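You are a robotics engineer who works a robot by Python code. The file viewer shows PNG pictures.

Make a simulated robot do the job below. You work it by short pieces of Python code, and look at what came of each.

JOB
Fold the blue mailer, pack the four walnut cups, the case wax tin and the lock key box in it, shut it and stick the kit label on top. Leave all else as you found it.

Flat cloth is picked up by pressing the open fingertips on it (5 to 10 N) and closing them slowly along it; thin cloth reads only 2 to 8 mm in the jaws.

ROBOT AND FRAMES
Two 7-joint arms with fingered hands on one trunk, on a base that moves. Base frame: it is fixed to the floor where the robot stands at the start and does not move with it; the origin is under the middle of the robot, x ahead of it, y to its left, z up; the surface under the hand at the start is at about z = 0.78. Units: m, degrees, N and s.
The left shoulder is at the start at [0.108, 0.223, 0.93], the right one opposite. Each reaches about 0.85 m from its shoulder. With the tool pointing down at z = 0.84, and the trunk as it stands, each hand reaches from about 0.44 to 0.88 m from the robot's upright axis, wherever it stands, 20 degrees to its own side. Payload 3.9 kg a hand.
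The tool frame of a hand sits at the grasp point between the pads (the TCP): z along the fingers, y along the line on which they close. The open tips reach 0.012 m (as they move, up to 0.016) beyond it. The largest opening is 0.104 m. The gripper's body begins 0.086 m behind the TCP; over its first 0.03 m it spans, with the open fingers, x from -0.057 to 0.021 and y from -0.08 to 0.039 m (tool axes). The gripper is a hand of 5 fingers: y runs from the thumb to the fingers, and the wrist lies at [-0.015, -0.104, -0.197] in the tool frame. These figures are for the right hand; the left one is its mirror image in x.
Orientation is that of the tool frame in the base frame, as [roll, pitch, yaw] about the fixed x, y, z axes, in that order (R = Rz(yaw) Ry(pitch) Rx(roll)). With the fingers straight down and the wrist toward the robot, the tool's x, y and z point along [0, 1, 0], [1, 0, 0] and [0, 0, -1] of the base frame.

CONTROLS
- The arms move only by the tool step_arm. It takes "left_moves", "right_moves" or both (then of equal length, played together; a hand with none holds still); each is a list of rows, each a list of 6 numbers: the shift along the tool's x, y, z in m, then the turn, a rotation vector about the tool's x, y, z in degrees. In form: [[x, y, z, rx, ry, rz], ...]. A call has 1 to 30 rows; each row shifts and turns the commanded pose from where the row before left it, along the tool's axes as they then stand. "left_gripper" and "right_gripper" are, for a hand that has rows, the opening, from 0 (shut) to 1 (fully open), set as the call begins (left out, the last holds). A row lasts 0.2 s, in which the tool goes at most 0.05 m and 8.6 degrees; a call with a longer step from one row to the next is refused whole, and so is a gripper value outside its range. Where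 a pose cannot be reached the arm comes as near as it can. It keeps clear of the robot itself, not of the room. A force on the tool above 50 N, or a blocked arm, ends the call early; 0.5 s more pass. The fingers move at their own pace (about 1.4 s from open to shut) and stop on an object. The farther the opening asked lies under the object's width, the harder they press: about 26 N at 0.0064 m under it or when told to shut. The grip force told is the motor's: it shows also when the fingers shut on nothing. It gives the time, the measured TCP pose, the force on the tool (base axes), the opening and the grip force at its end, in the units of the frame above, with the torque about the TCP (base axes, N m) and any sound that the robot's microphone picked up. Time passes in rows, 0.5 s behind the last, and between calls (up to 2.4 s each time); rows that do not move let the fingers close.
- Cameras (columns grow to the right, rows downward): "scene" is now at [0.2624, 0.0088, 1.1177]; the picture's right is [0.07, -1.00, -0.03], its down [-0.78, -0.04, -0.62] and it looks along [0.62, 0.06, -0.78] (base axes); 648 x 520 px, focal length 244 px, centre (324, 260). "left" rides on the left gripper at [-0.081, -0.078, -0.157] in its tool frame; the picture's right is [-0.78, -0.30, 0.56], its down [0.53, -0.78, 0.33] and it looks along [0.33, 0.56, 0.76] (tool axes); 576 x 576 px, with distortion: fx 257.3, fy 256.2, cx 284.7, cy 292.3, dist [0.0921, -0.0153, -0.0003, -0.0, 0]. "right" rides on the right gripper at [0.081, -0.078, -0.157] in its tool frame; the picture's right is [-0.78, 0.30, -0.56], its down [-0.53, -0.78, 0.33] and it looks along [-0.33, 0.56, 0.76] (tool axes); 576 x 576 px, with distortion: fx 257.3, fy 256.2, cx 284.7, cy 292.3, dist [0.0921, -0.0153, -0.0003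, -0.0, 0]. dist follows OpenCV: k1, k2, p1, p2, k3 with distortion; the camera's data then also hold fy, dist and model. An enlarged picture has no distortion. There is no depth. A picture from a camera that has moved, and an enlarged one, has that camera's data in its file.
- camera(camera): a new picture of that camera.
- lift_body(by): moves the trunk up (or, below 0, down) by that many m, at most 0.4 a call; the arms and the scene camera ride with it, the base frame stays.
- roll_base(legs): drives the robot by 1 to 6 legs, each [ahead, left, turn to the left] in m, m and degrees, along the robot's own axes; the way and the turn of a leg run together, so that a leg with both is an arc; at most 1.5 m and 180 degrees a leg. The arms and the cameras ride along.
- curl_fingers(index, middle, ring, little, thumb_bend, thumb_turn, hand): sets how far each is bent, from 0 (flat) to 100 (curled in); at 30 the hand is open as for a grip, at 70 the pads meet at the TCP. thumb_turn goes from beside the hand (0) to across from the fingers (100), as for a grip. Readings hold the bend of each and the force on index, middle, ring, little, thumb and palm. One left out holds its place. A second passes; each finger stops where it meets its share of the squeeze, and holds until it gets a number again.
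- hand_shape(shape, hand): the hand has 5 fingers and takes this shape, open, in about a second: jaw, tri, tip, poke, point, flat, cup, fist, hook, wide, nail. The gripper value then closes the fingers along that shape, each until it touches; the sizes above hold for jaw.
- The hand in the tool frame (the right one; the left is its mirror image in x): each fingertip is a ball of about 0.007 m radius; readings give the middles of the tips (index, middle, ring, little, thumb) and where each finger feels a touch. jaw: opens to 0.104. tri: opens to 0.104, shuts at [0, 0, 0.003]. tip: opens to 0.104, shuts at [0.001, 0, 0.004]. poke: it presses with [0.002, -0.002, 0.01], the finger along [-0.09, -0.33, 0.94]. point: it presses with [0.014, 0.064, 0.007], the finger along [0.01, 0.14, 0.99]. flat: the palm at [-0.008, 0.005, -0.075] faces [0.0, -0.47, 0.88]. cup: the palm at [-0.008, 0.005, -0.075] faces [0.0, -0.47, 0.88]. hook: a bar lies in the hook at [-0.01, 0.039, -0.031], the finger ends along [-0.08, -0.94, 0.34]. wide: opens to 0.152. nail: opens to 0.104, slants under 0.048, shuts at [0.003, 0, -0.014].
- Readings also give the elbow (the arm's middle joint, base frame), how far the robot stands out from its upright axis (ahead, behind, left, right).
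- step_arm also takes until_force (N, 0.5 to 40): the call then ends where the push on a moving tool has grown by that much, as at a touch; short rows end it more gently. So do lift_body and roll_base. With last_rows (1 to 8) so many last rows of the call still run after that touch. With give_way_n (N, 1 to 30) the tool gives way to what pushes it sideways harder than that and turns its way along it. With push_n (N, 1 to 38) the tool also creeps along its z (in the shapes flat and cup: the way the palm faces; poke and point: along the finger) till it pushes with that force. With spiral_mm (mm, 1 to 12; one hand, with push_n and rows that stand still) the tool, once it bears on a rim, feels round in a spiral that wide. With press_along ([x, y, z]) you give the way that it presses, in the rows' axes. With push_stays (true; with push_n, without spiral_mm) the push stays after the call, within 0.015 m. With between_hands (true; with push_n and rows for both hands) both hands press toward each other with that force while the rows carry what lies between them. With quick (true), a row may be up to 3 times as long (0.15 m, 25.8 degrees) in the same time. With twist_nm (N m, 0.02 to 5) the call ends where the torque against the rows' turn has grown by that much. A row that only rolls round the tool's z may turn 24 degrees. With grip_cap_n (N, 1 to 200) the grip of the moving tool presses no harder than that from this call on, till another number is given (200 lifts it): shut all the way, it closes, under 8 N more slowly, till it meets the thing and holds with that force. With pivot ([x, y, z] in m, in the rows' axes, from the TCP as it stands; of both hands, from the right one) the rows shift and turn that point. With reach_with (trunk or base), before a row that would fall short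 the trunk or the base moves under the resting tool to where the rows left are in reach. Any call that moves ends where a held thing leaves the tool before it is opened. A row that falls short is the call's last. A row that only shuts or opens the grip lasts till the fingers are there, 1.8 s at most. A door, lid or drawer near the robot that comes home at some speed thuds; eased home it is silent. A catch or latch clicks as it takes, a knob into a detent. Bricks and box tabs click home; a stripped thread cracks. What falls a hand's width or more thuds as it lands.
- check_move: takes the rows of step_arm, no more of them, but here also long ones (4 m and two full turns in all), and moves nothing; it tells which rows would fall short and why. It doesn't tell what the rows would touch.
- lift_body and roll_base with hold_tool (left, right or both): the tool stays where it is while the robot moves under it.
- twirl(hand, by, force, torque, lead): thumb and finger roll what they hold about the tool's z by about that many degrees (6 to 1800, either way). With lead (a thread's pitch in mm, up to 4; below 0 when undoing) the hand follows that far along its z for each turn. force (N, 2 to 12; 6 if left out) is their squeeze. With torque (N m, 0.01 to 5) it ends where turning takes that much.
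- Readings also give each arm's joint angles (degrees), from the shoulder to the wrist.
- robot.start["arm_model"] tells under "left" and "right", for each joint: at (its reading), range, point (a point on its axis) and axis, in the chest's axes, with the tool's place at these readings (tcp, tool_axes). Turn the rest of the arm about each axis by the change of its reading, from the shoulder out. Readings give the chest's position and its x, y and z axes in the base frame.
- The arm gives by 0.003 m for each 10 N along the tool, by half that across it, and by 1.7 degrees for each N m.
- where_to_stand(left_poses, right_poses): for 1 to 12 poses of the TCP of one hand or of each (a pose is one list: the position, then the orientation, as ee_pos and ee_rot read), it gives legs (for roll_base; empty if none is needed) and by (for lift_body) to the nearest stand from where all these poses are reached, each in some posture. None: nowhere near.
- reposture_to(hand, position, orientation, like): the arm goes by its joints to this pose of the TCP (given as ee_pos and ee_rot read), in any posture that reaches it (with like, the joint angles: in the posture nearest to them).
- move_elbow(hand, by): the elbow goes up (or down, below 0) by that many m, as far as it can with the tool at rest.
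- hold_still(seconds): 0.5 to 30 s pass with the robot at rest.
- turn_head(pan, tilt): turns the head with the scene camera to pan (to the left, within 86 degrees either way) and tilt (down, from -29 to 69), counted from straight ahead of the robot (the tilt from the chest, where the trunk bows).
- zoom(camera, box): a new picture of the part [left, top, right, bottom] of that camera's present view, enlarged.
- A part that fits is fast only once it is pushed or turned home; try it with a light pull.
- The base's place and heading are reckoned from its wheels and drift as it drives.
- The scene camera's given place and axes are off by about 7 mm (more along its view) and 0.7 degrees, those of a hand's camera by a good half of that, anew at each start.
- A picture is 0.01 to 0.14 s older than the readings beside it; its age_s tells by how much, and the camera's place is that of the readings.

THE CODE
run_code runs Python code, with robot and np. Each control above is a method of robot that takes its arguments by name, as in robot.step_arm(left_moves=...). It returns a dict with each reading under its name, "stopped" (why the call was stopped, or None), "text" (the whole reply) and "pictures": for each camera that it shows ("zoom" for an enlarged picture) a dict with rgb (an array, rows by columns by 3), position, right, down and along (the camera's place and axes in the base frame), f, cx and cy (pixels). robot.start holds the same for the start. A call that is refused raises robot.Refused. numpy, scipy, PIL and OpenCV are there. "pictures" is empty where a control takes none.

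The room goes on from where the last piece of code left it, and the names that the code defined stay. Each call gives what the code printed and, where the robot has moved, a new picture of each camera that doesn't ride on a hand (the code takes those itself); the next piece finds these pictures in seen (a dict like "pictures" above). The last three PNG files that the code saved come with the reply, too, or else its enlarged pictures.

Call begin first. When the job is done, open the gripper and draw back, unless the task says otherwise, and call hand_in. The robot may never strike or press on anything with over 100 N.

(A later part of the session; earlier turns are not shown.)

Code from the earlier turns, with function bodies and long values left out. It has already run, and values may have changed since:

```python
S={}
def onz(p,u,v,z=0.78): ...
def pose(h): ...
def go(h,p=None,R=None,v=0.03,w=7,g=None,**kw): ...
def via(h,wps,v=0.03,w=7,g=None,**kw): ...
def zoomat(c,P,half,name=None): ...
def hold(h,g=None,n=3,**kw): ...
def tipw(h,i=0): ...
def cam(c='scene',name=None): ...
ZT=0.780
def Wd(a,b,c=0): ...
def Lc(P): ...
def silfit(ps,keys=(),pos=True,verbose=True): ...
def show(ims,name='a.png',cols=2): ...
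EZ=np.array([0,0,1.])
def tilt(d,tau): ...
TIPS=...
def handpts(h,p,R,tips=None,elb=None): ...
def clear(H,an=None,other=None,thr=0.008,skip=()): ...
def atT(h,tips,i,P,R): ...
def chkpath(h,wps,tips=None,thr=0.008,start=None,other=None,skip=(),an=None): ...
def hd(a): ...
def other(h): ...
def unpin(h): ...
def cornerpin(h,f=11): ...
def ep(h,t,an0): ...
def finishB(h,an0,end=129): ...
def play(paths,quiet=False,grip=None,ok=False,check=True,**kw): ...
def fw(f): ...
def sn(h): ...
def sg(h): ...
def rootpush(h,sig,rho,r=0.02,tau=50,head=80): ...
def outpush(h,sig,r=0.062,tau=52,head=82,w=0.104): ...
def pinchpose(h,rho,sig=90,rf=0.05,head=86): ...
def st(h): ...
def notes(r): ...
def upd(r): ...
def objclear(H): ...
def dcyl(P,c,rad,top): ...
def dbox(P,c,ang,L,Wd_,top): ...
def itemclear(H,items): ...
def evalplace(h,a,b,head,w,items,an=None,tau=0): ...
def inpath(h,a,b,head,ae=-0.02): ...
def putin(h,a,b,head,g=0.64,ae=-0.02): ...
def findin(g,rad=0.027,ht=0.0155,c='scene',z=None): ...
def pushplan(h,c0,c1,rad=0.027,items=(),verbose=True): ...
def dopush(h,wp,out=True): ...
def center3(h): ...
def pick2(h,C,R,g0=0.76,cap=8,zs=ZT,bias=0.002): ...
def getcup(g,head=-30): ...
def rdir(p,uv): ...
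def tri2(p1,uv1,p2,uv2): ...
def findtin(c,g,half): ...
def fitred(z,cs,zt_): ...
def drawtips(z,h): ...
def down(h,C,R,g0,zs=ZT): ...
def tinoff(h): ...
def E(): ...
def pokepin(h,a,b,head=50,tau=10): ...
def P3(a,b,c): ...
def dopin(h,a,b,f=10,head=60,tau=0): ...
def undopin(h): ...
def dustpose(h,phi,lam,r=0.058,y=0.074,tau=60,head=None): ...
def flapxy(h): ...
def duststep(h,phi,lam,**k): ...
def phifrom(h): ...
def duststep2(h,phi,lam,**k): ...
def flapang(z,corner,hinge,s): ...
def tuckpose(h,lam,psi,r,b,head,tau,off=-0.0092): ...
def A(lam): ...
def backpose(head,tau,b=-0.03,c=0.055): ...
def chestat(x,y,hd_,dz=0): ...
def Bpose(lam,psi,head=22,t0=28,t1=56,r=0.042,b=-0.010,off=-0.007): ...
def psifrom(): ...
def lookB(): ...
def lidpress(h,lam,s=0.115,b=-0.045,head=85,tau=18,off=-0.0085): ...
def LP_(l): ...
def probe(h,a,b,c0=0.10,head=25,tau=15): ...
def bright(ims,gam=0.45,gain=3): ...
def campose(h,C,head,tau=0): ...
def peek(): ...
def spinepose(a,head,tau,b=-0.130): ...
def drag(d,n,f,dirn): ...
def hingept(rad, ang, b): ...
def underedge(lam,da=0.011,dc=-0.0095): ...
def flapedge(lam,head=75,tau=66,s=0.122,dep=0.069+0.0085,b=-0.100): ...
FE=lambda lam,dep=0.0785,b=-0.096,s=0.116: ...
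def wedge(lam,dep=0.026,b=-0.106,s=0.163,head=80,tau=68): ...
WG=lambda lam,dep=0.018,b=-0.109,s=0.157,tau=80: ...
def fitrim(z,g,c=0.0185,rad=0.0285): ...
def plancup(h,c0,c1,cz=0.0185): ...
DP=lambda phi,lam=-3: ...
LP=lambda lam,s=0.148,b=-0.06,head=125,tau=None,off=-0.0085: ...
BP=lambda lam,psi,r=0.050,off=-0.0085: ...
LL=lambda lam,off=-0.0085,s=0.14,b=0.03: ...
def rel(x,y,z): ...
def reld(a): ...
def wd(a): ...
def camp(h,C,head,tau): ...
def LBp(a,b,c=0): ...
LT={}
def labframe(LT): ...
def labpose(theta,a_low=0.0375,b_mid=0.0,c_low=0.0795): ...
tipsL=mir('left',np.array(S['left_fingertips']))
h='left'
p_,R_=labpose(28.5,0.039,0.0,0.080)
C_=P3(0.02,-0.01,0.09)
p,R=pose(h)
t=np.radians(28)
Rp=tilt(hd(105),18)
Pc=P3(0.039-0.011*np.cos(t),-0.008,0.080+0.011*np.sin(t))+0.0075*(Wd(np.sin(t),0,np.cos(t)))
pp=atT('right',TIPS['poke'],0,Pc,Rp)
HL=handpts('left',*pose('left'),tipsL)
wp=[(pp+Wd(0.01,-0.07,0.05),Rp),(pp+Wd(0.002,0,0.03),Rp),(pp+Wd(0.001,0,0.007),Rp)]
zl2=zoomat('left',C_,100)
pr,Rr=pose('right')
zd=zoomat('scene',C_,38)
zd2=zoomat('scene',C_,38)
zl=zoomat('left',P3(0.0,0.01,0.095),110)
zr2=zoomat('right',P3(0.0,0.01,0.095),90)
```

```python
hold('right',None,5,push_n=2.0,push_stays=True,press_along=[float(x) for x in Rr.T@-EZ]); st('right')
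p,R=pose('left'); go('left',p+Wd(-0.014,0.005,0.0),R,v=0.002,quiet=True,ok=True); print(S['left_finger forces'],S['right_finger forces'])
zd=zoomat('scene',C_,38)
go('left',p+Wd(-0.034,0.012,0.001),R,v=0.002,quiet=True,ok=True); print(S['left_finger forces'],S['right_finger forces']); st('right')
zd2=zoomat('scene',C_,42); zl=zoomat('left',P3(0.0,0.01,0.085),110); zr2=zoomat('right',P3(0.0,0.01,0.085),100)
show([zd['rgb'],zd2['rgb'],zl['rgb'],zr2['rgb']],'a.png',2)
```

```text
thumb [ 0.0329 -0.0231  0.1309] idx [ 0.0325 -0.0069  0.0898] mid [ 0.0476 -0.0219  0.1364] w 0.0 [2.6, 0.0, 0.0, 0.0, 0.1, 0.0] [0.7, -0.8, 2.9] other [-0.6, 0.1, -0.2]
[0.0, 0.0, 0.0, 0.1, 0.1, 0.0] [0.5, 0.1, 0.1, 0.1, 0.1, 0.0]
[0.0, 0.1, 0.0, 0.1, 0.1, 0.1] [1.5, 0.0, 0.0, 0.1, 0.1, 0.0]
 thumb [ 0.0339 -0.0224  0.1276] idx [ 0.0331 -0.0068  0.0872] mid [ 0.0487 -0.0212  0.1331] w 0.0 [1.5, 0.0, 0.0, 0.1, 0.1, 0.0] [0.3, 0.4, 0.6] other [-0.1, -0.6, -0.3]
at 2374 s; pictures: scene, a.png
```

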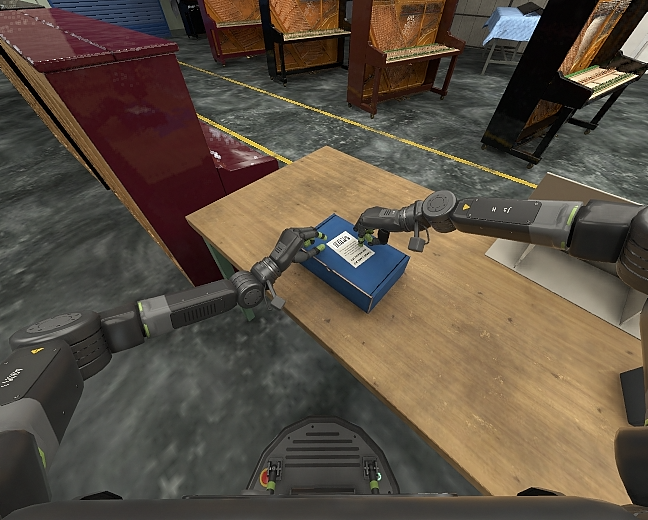

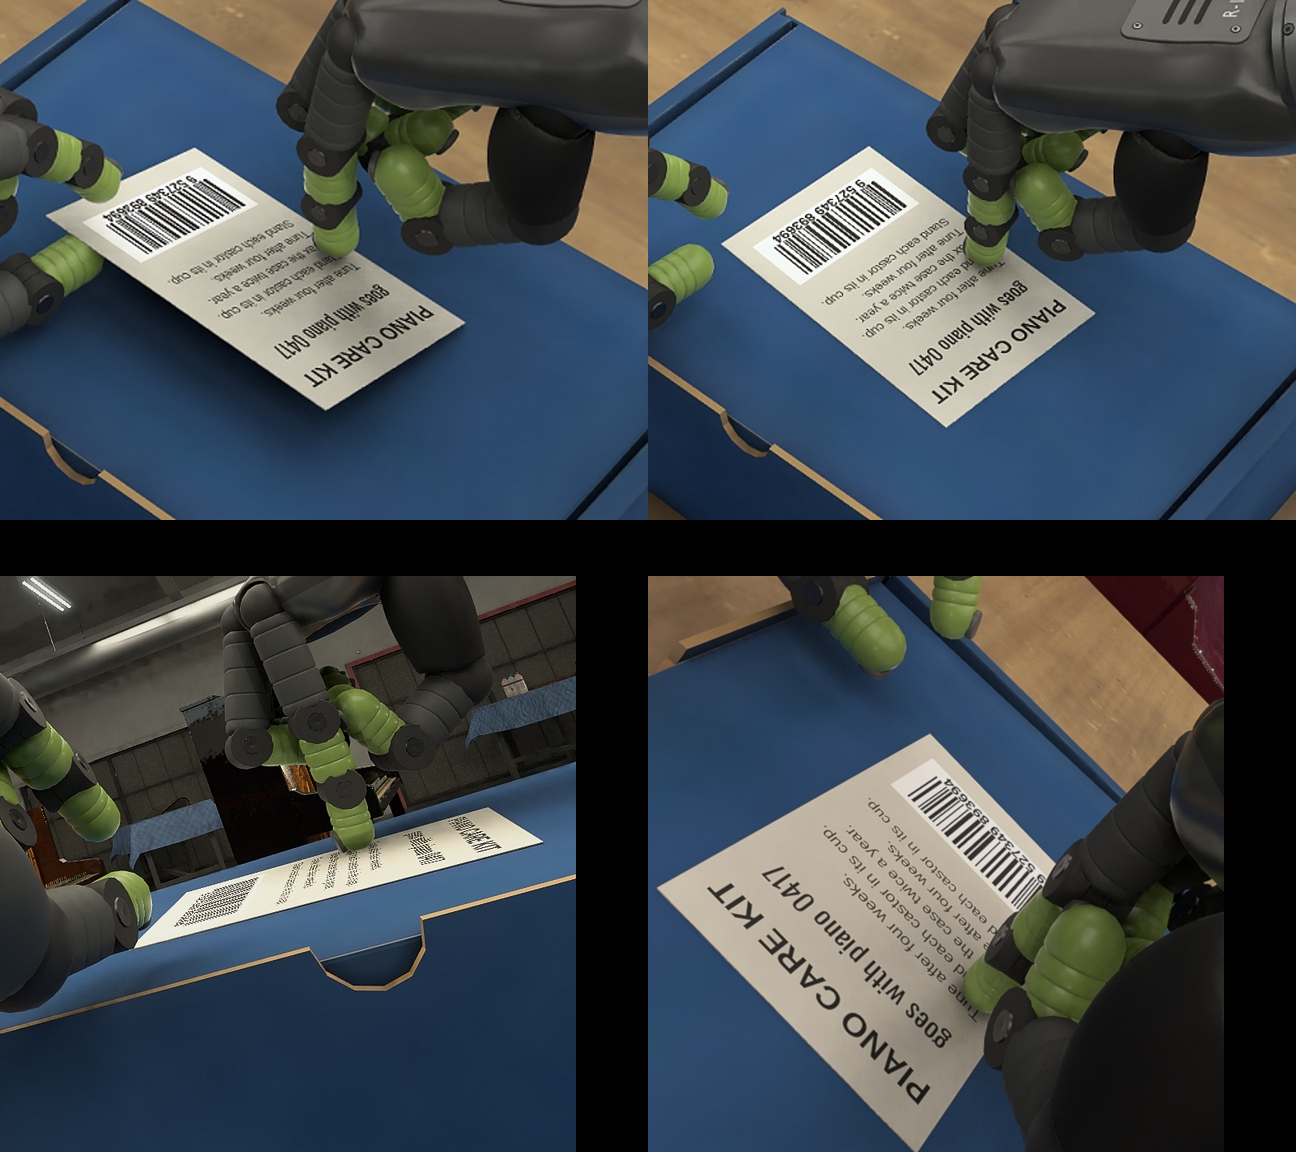

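```python
def onlid(z,u,v):
    P_=onz(z,u,v,ZT+0.080); 
    for _ in range(2): P_=onz(z,u,v,ZT+0.0795+0.035*Lc(P_)[0])
    return Lc(P_)
Q={k:onlid(zd2,u-648,v) for k,(u,v) in {'farL':(722,243),'farR':(869,147),'nearR':(1095,313),'nearL':(946,427)}.items()}
for k in Q: print(k,np.round(Q[k],4))
ang=lambda p,q: np.degrees(np.arctan2(p[0]-q[0],p[1]-q[1]))
print(ang(Q['farL'],Q['nearL']),ang(Q['farR'],Q['nearR']))
b0=onlid(zd2,797-648,26); b1=onlid(zd2,1296-648,305); f0=Lc(onz(zd2,0,353,ZT+0.080)); f1=Lc(onz(zd2,885-648,517,ZT+0.080))
print('back',np.round(b0,4),np.round(b1,4),ang(b0,b1),'front',np.round(f0,4),np.round(f1,4),ang(f0,f1))
Q2={k:onlid(zr2,u-648,v-576) for k,(u,v) in {'farL':(931,734),'nearL':(657,887),'nearR':(917,1151)}.items()}
print({k:np.round(v,4) for k,v in Q2.items()},ang(Q2['farL'],Q2['nearL']))
```

```text
farL [-0.0253  0.0677  0.0786]
farR [0.0484 0.0583 0.0812]
nearR [ 0.0364 -0.0538  0.0808]
nearL [-0.038  -0.045   0.0782]
6.427830684280647 6.092801177030734
back [0.0829 0.1238 0.0824] [ 0.0859 -0.1049  0.0825] -0.7506966778022286 front [-0.0829  0.0507  0.08  ] [-0.082  -0.0536  0.08  ] -0.4828417444929018
{'farL': array([-0.0266,  0.0667,  0.0786]), 'nearL': array([-0.0406, -0.0462,  0.0781]), 'nearR': array([ 0.0349, -0.0554,  0.0807])} 7.057331137293554
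at 2374 s; pictures: none, as the robot has not moved
```

```python
p,R=pose('left'); Rl=tilt(hd(-30),18)
go('left',p+Wd(-0.02,0.03,0.05),tilt(hd(-15),45),v=0.02,quiet=True)
upd(robot.hand_shape(shape='poke',hand='left'))
HR=handpts('right',*pose('right'),TIPS['poke'])
pp=atT('left',TIPS['poke'],0,P3(-0.012,0.052,0.0862),Rl)
wp=[(pp+[0,0,0.04],Rl),(pp+[0,0,0.005],Rl)]
print(chkpath('left',wp,tips=TIPS['poke'],thr=0.012,other=HR))
via('left',wp[:1],v=0.025,quiet=True,until_force=3); via('left',wp[1:],v=0.006,quiet=True,until_force=3); st('left')
pa=[float(x) for x in Rl.T@-EZ]
hold('left',None,8,push_n=1.0,press_along=pa); st('left')
s_=Rl.T@Wd(-0.0075,-0.0058)/8
r=upd(robot.step_arm(left_moves=[[float(s_[0]),float(s_[1]),float(s_[2]),0,0,0]]*8+[[0.]*6]*2,push_n=1.0,press_along=pa)); st('left'); st('right')
zd3=zoomat('scene',C_,42); zr2=zoomat('right',P3(0.0,0.01,0.085),100)
show([zd2['rgb'],zd3['rgb'],zr2['rgb']],'a.png',2)
```

```text
{'hands': 29, 'f0d/lid': 3}
 thumb [-0.0297  0.059   0.1323] idx [-0.0132  0.0541  0.0919] mid [-0.0252  0.0717  0.1373] w 0.0 [0.0, 0.1, 0.0, 0.0, 0.0, 0.0] [-0.5, 0.3, -0.4] other [0.4, -0.1, 2.4]
 thumb [-0.0283  0.0576  0.1294] idx [-0.0119  0.0527  0.089 ] mid [-0.0238  0.0703  0.1344] w 0.0 [0.0, 0.0, 0.0, 0.0, 0.0, 0.0] [0.5, -0.7, 0.3] other [0.5, -0.6, 2.9]
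 thumb [-0.0358  0.0525  0.1241] idx [-0.0199  0.0477  0.0825] mid [-0.0313  0.0652  0.129 ] w 0.0 [1.1, 0.0, 0.0, 0.1, 0.1, 0.1] [0.7, -0.8, 1.0] other [-0.8, -0.4, 2.0]
 thumb [ 0.0349 -0.0222  0.1267] idx [ 0.0349 -0.0065  0.0856] mid [ 0.0497 -0.021   0.1323] w 0.0 [1.7, 0.0, 0.1, 0.0, 0.0, 0.0] [-0.8, -0.4, 2.0] other [0.7, -0.8, 1.0]
at 2388 s; pictures: scene, a.png
```

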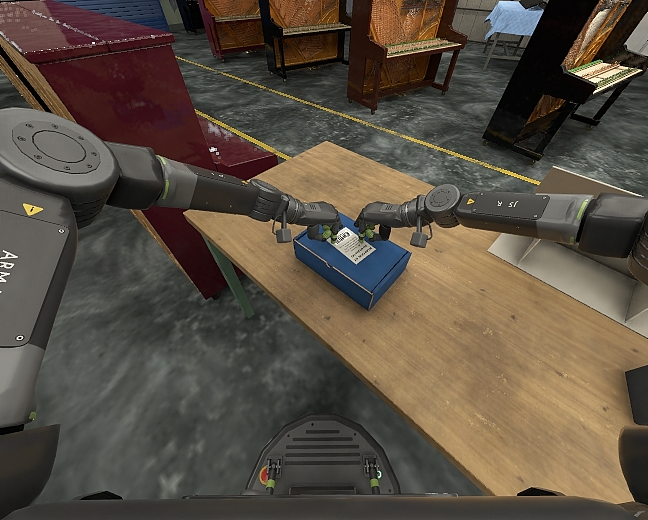

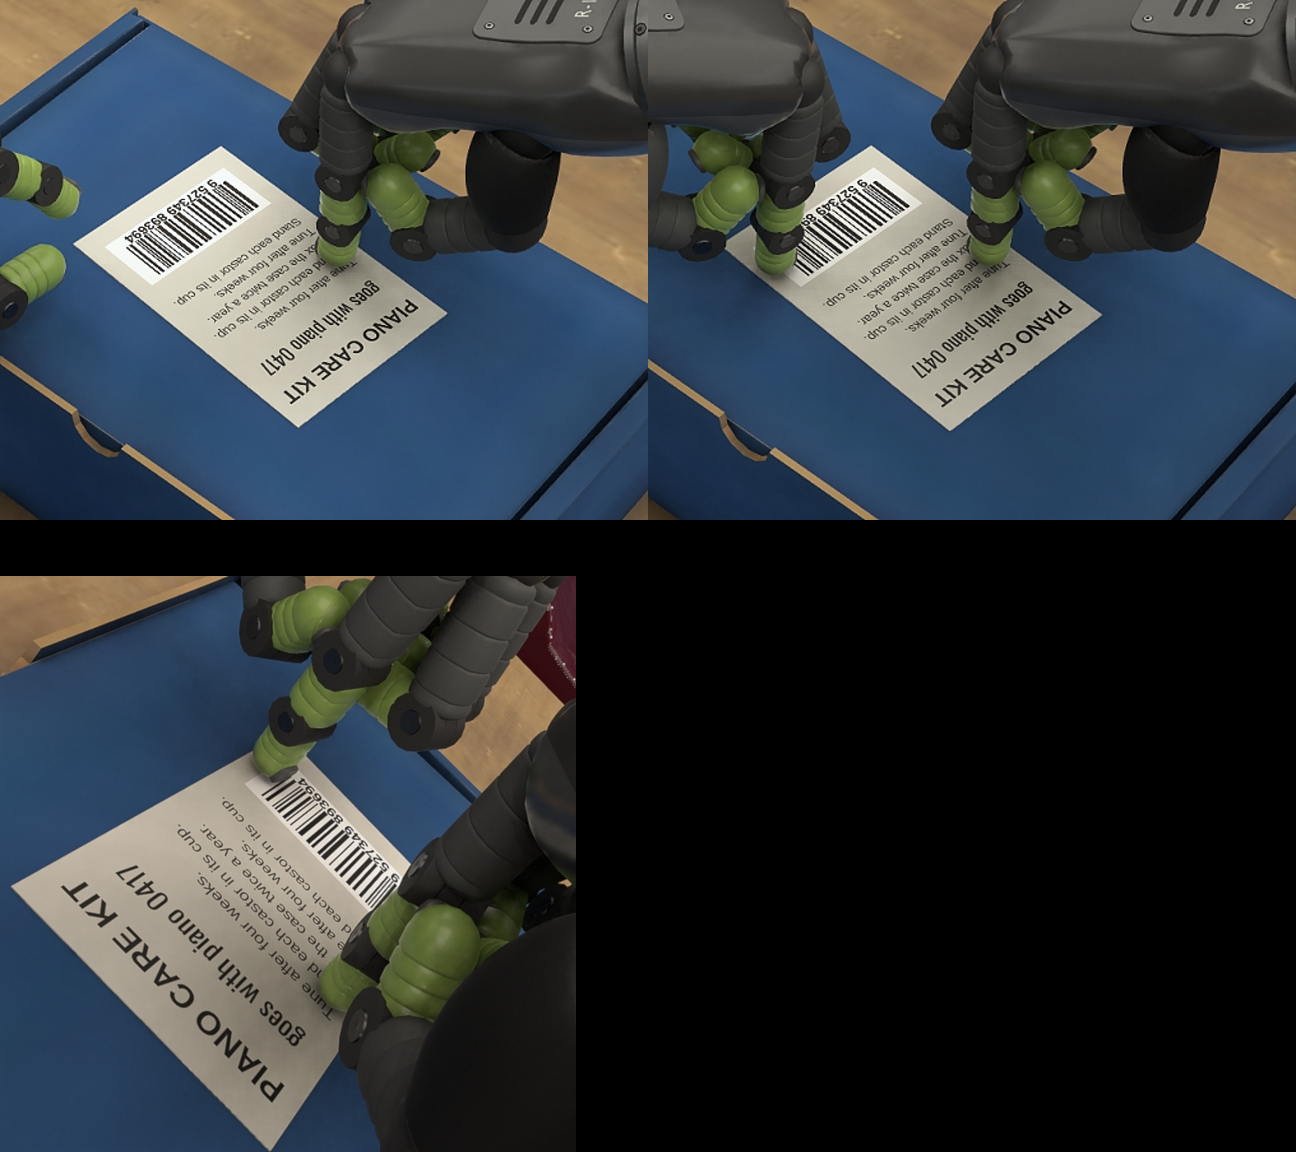

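```python
s_=Rl.T@Wd(-0.0055,-0.0065)/8
r=upd(robot.step_arm(left_moves=[[float(s_[0]),float(s_[1]),float(s_[2]),0,0,0]]*8+[[0.]*6]*2,push_n=1.3,press_along=pa)); st('left'); st('right')
zd4=zoomat('scene',C_,42); zr2=zoomat('right',P3(0.0,0.01,0.085),100)
show([zd3['rgb'],zd4['rgb'],zr2['rgb']],'a.png',2)
```

```text
thumb [-0.0417  0.047   0.1262] idx [-0.0285  0.043   0.0858] mid [-0.0372  0.0597  0.1312] w 0.0 [0.7, 0.0, 0.1, 0.1, 0.0, 0.0] [-0.1, 0.3, 0.2] other [0.3, -0.8, 1.8]
 thumb [ 0.0353 -0.0224  0.1268] idx [ 0.0342 -0.0042  0.087 ] mid [ 0.0501 -0.0211  0.1324] w 0.0 [1.8, 0.0, 0.0, 0.1, 0.1, 0.1] [0.3, -0.8, 1.8] other [-0.1, 0.3, 0.2]
at 2391 s; pictures: scene, a.png
```

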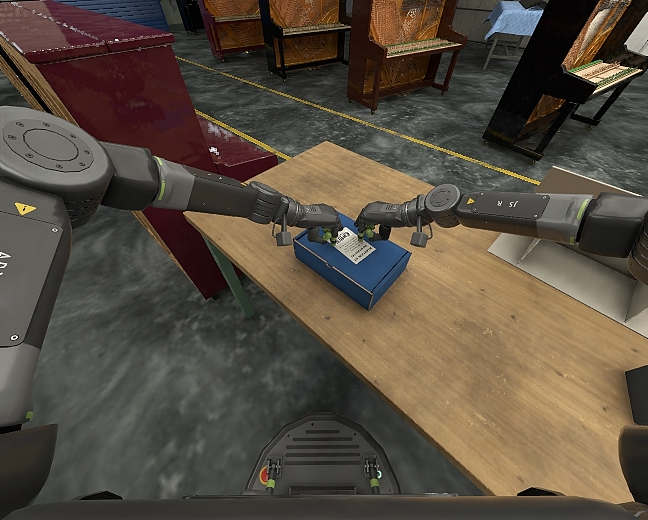

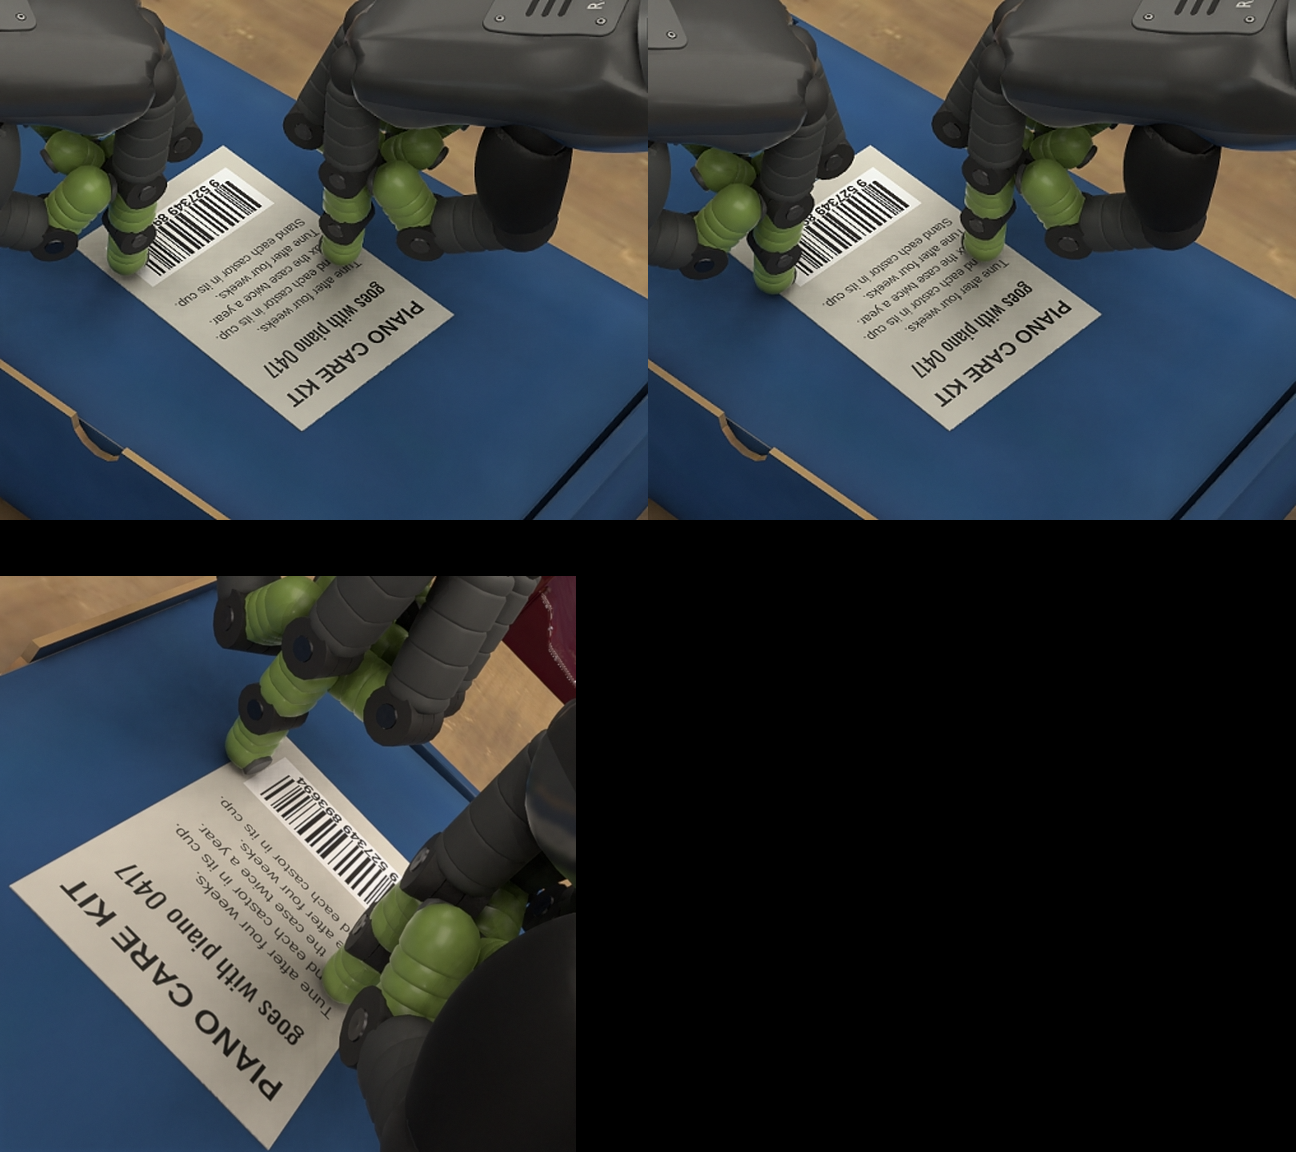

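```python
p,R=pose('left'); go('left',p+[0,0,0.012],R,v=0.004,quiet=True); via('left',[(p+Wd(-0.02,0.04,0.05),R),(P3(-0.12,0.19,0.15),tilt(hd(-25),45))],v=0.03,quiet=True)
pr,Rr=pose('right'); go('right',pr+[0,0,0.012],Rr,v=0.004,quiet=True)
Cc=np.array([0.0055,0.007]); uu=np.array([0.113,0.994]); vv=np.array([0.994,-0.113])
Rp=tilt(hd(100),14); paR=[float(x) for x in Rp.T@-EZ]
def pressat(q,f=8.0):
    c=0.0795+0.035*q[0]+0.007
    go('right',atT('right',TIPS['poke'],0,P3(q[0],q[1],c+0.010),Rp),Rp,v=0.015,quiet=True)
    go('right',atT('right',TIPS['poke'],0,P3(q[0],q[1],c+0.0005),Rp),Rp,v=0.004,quiet=True)
    hold('right',None,14,push_n=f,press_along=paR); L=Lc(tipw('right',0)); print(np.round(L,4),S['right_finger forces'][0],S['right_wrist_force'])
    p,_=pose('right'); go('right',p+[0,0,0.014],Rp,v=0.005,quiet=True)
for i,j in ((0,0),(0,1),(1,1),(1,0),(1,-1),(0,-1),(-1,-1),(-1,0),(-1,1)):
    pressat(Cc+vv*0.024*i+uu*0.041*j)
zd5=zoomat('scene',P3(0,0,0.07),75); zl=zoomat('left',P3(0.0,0.0,0.08),150)
show([zd5['rgb'],zl['rgb']],'a.png',2)
```

```text
[0.0047 0.0092 0.0854] 7.4 [-2.8, -2.1, 7.0]
[0.0111 0.0468 0.0852] 8.4 [-0.3, -1.6, 8.5]
[0.0354 0.045  0.0871] 8.2 [-1.7, -2.0, 8.0]
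[0.029  0.0058 0.0858] 8.0 [-0.9, -2.1, 7.8]
[ 0.0238 -0.0353  0.087 ] 8.6 [-0.6, -3.5, 9.2]
[ 0.0012 -0.0339  0.0859] 7.1 [0.4, 1.6, 7.1]
[-0.0221 -0.0294  0.0836] 9.1 [-0.3, -4.4, 9.7]
[-0.0176  0.0103  0.0852] 8.2 [-0.9, -1.2, 6.8]
[-0.0149  0.0481  0.0854] 8.2 [-0.4, -1.5, 7.9]
at 2451 s; pictures: scene, a.png
```

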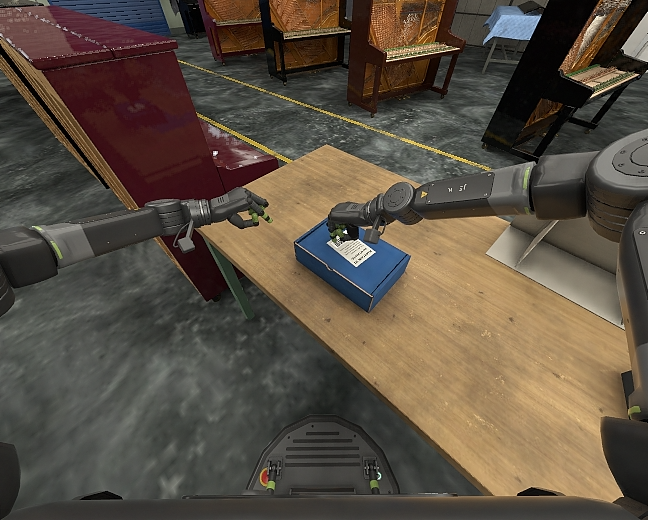

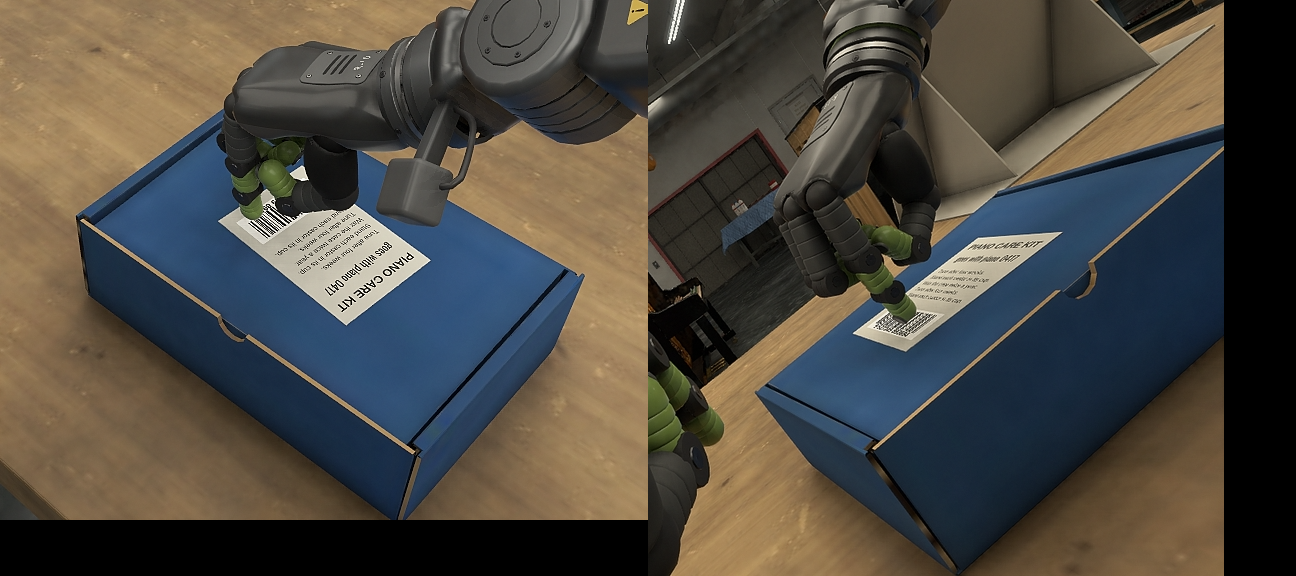

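```python
q=Cc+vv*(-0.026)+uu*0.044
go('right',atT('right',TIPS['poke'],0,P3(q[0],q[1],0.0865),Rp),Rp,v=0.004,quiet=True)
hold('right',None,8,push_n=5,press_along=paR); st('right')
def stroke(d,n):
    s_=Rp.T@Wd(d[0],d[1])/n
    r=upd(robot.step_arm(right_moves=[[float(s_[0]),float(s_[1]),float(s_[2]),0,0,0]]*n,push_n=5,press_along=paR)); print(r['stopped'],np.round(Lc(tipw('right',0)),4),S['right_finger forces'][0],S['right_wrist_force'])
stroke(-uu*0.088,20); stroke(vv*0.026,7); stroke(uu*0.088,20); stroke(vv*0.026,7); stroke(-uu*0.088,20)
p,_=pose('right'); go('right',p+[0,0,0.014],Rp,v=0.005,quiet=True)
via('right',[(p+Wd(0.0,-0.04,0.06),Rp),(P3(0.03,-0.22,0.16),tilt(hd(85),45))],v=0.03,quiet=True)
z1=zoomat('scene',P3(0,0,0.06),75); zl=zoomat('left',P3(0.0,0.0,0.07),170); z2=zoomat('right',P3(0.0,-0.02,0.07),160)
silfit([z1,z2],(),True)
show([z1['rgb'],zl['rgb'],z2['rgb']],'a.png',2)
```

```text
thumb [-0.0183  0.0398  0.1277] idx [-0.0164  0.0534  0.0855] mid [-0.0035  0.0401  0.1335] w 0.0 [6.2, 0.0, 0.0, 0.1, 0.0, 0.1] [-1.0, -2.2, 6.6] other [-0.8, 0.0, 0.5]
None [-0.0244 -0.0325  0.0851] 4.9 [1.2, 1.5, 5.6]
None [-0.0023 -0.0387  0.087 ] 5.6 [-2.6, 0.3, 6.0]
None [0.0102 0.0535 0.0853] 5.3 [-1.2, -2.1, 5.6]
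None [0.0346 0.0515 0.0858] 4.9 [-1.8, 1.2, 4.4]
None [ 0.0265 -0.0338  0.0862] 5.2 [0.9, 2.4, 5.1]
O [0.6198 0.5162 0.78  ] th 353.56 {}
at 2475 s; pictures: scene, a.png
```

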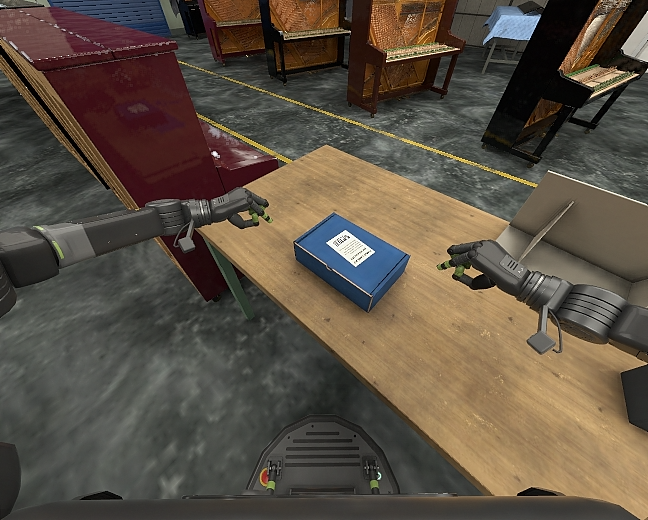

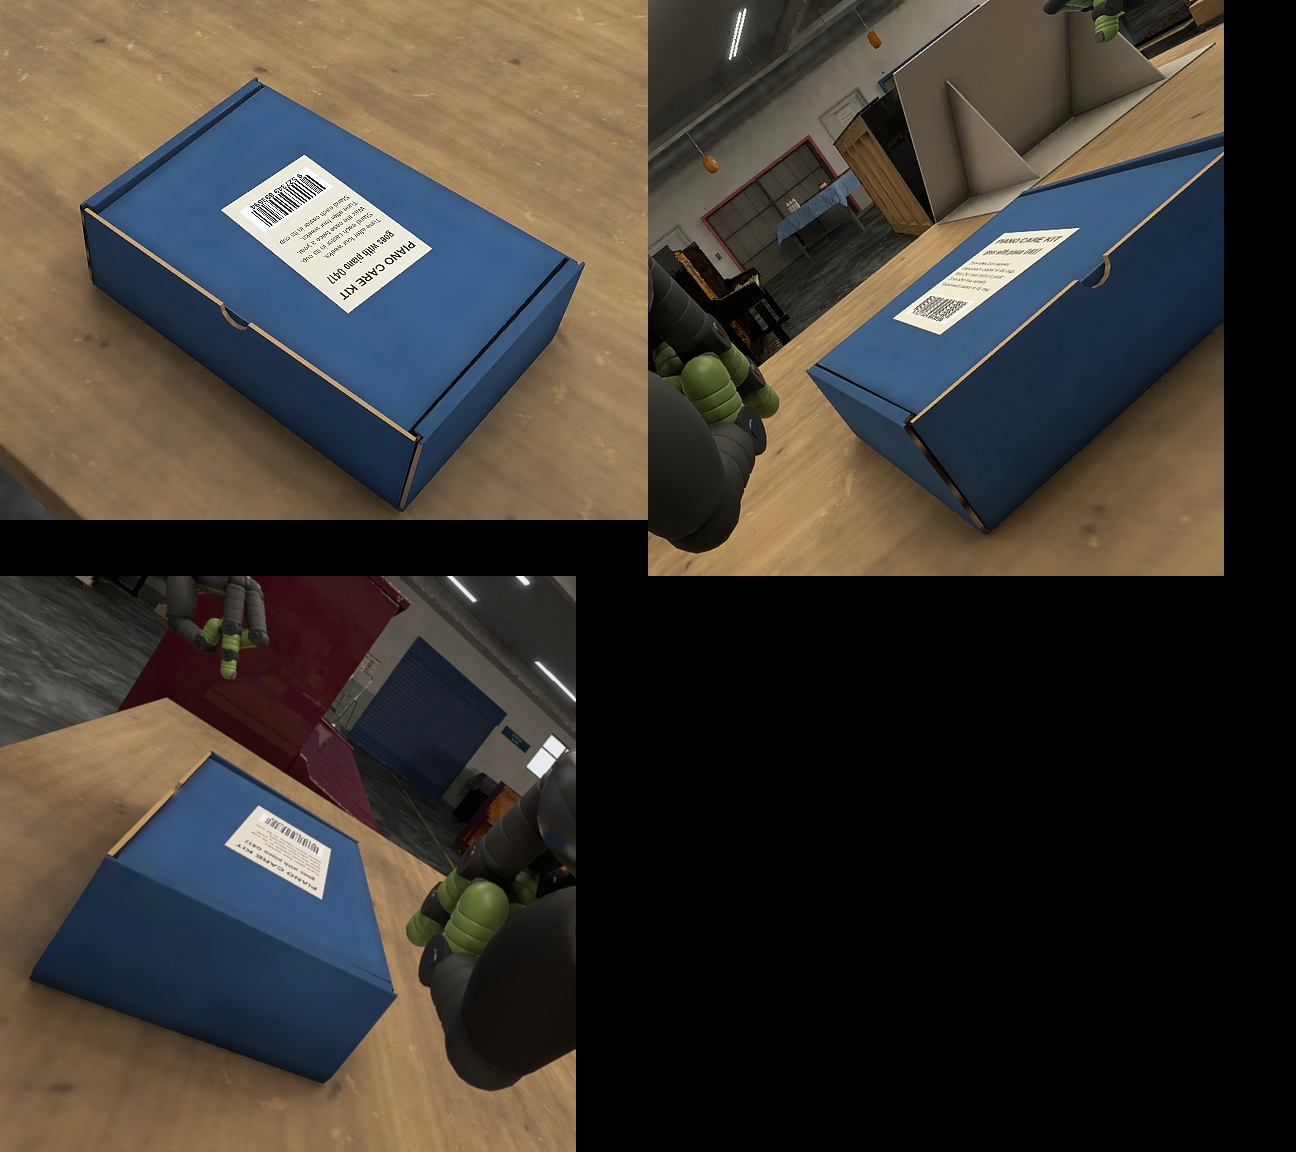

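```python
via('left',[(rel(0.52,0.30,1.04),tilt(reld(-20),60))],v=0.035,quiet=True)
via('right',[(rel(0.55,-0.29,1.04),tilt(reld(25),60))],v=0.035,quiet=True)
upd(robot.hand_shape(shape='jaw',hand='left')); upd(robot.hand_shape(shape='jaw',hand='right'))
hold('left',1.0,2,grip_cap_n=200); hold('right',1.0,2)
r=upd(robot.roll_base(legs=[[-0.08,0.,0.]])); print(r['stopped'])
upd(robot.hold_still(seconds=8))
print(pose('left')[0],pose('right')[0],S['left_grip_width'],S['right_grip_width'])
z1=zoomat('scene',P3(0,0,0.06),62)
upd(robot.turn_head(pan=-35,tilt=40)); ps=cam('scene')
upd(robot.turn_head(pan=0,tilt=42))
show([z1['rgb'],ps['rgb']],'a.png',2)
```

```text
None
[0.3086 0.7532 1.0419] [0.6735 0.2845 1.0389] 0.0968 0.0975
at 2496 s; pictures: scene, a.png
```

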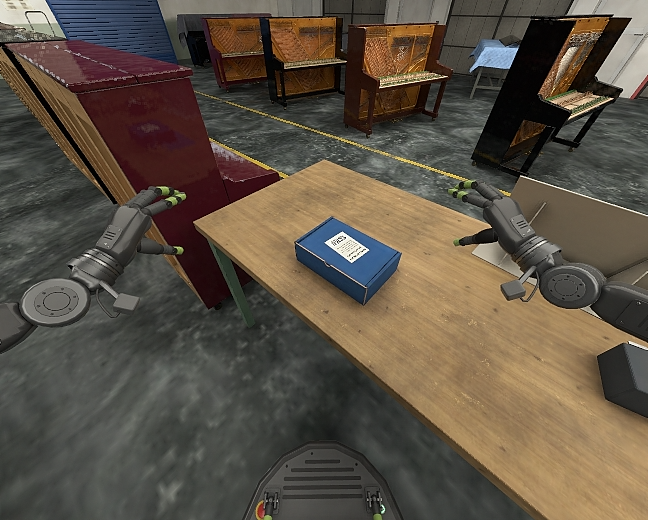

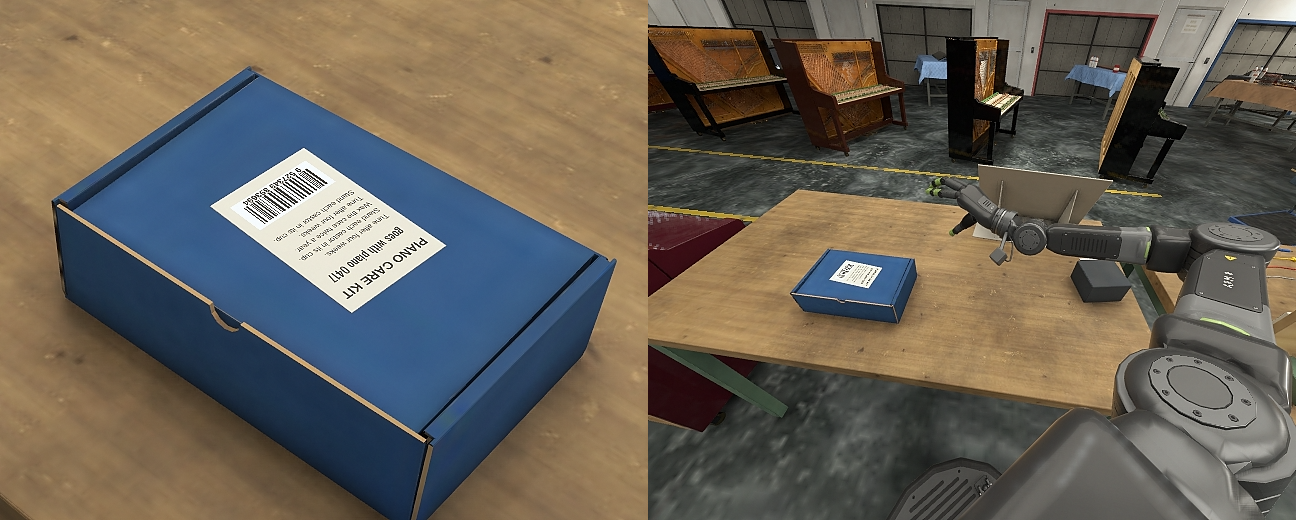

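Request:
hand_in()

```text
Handed in.
```

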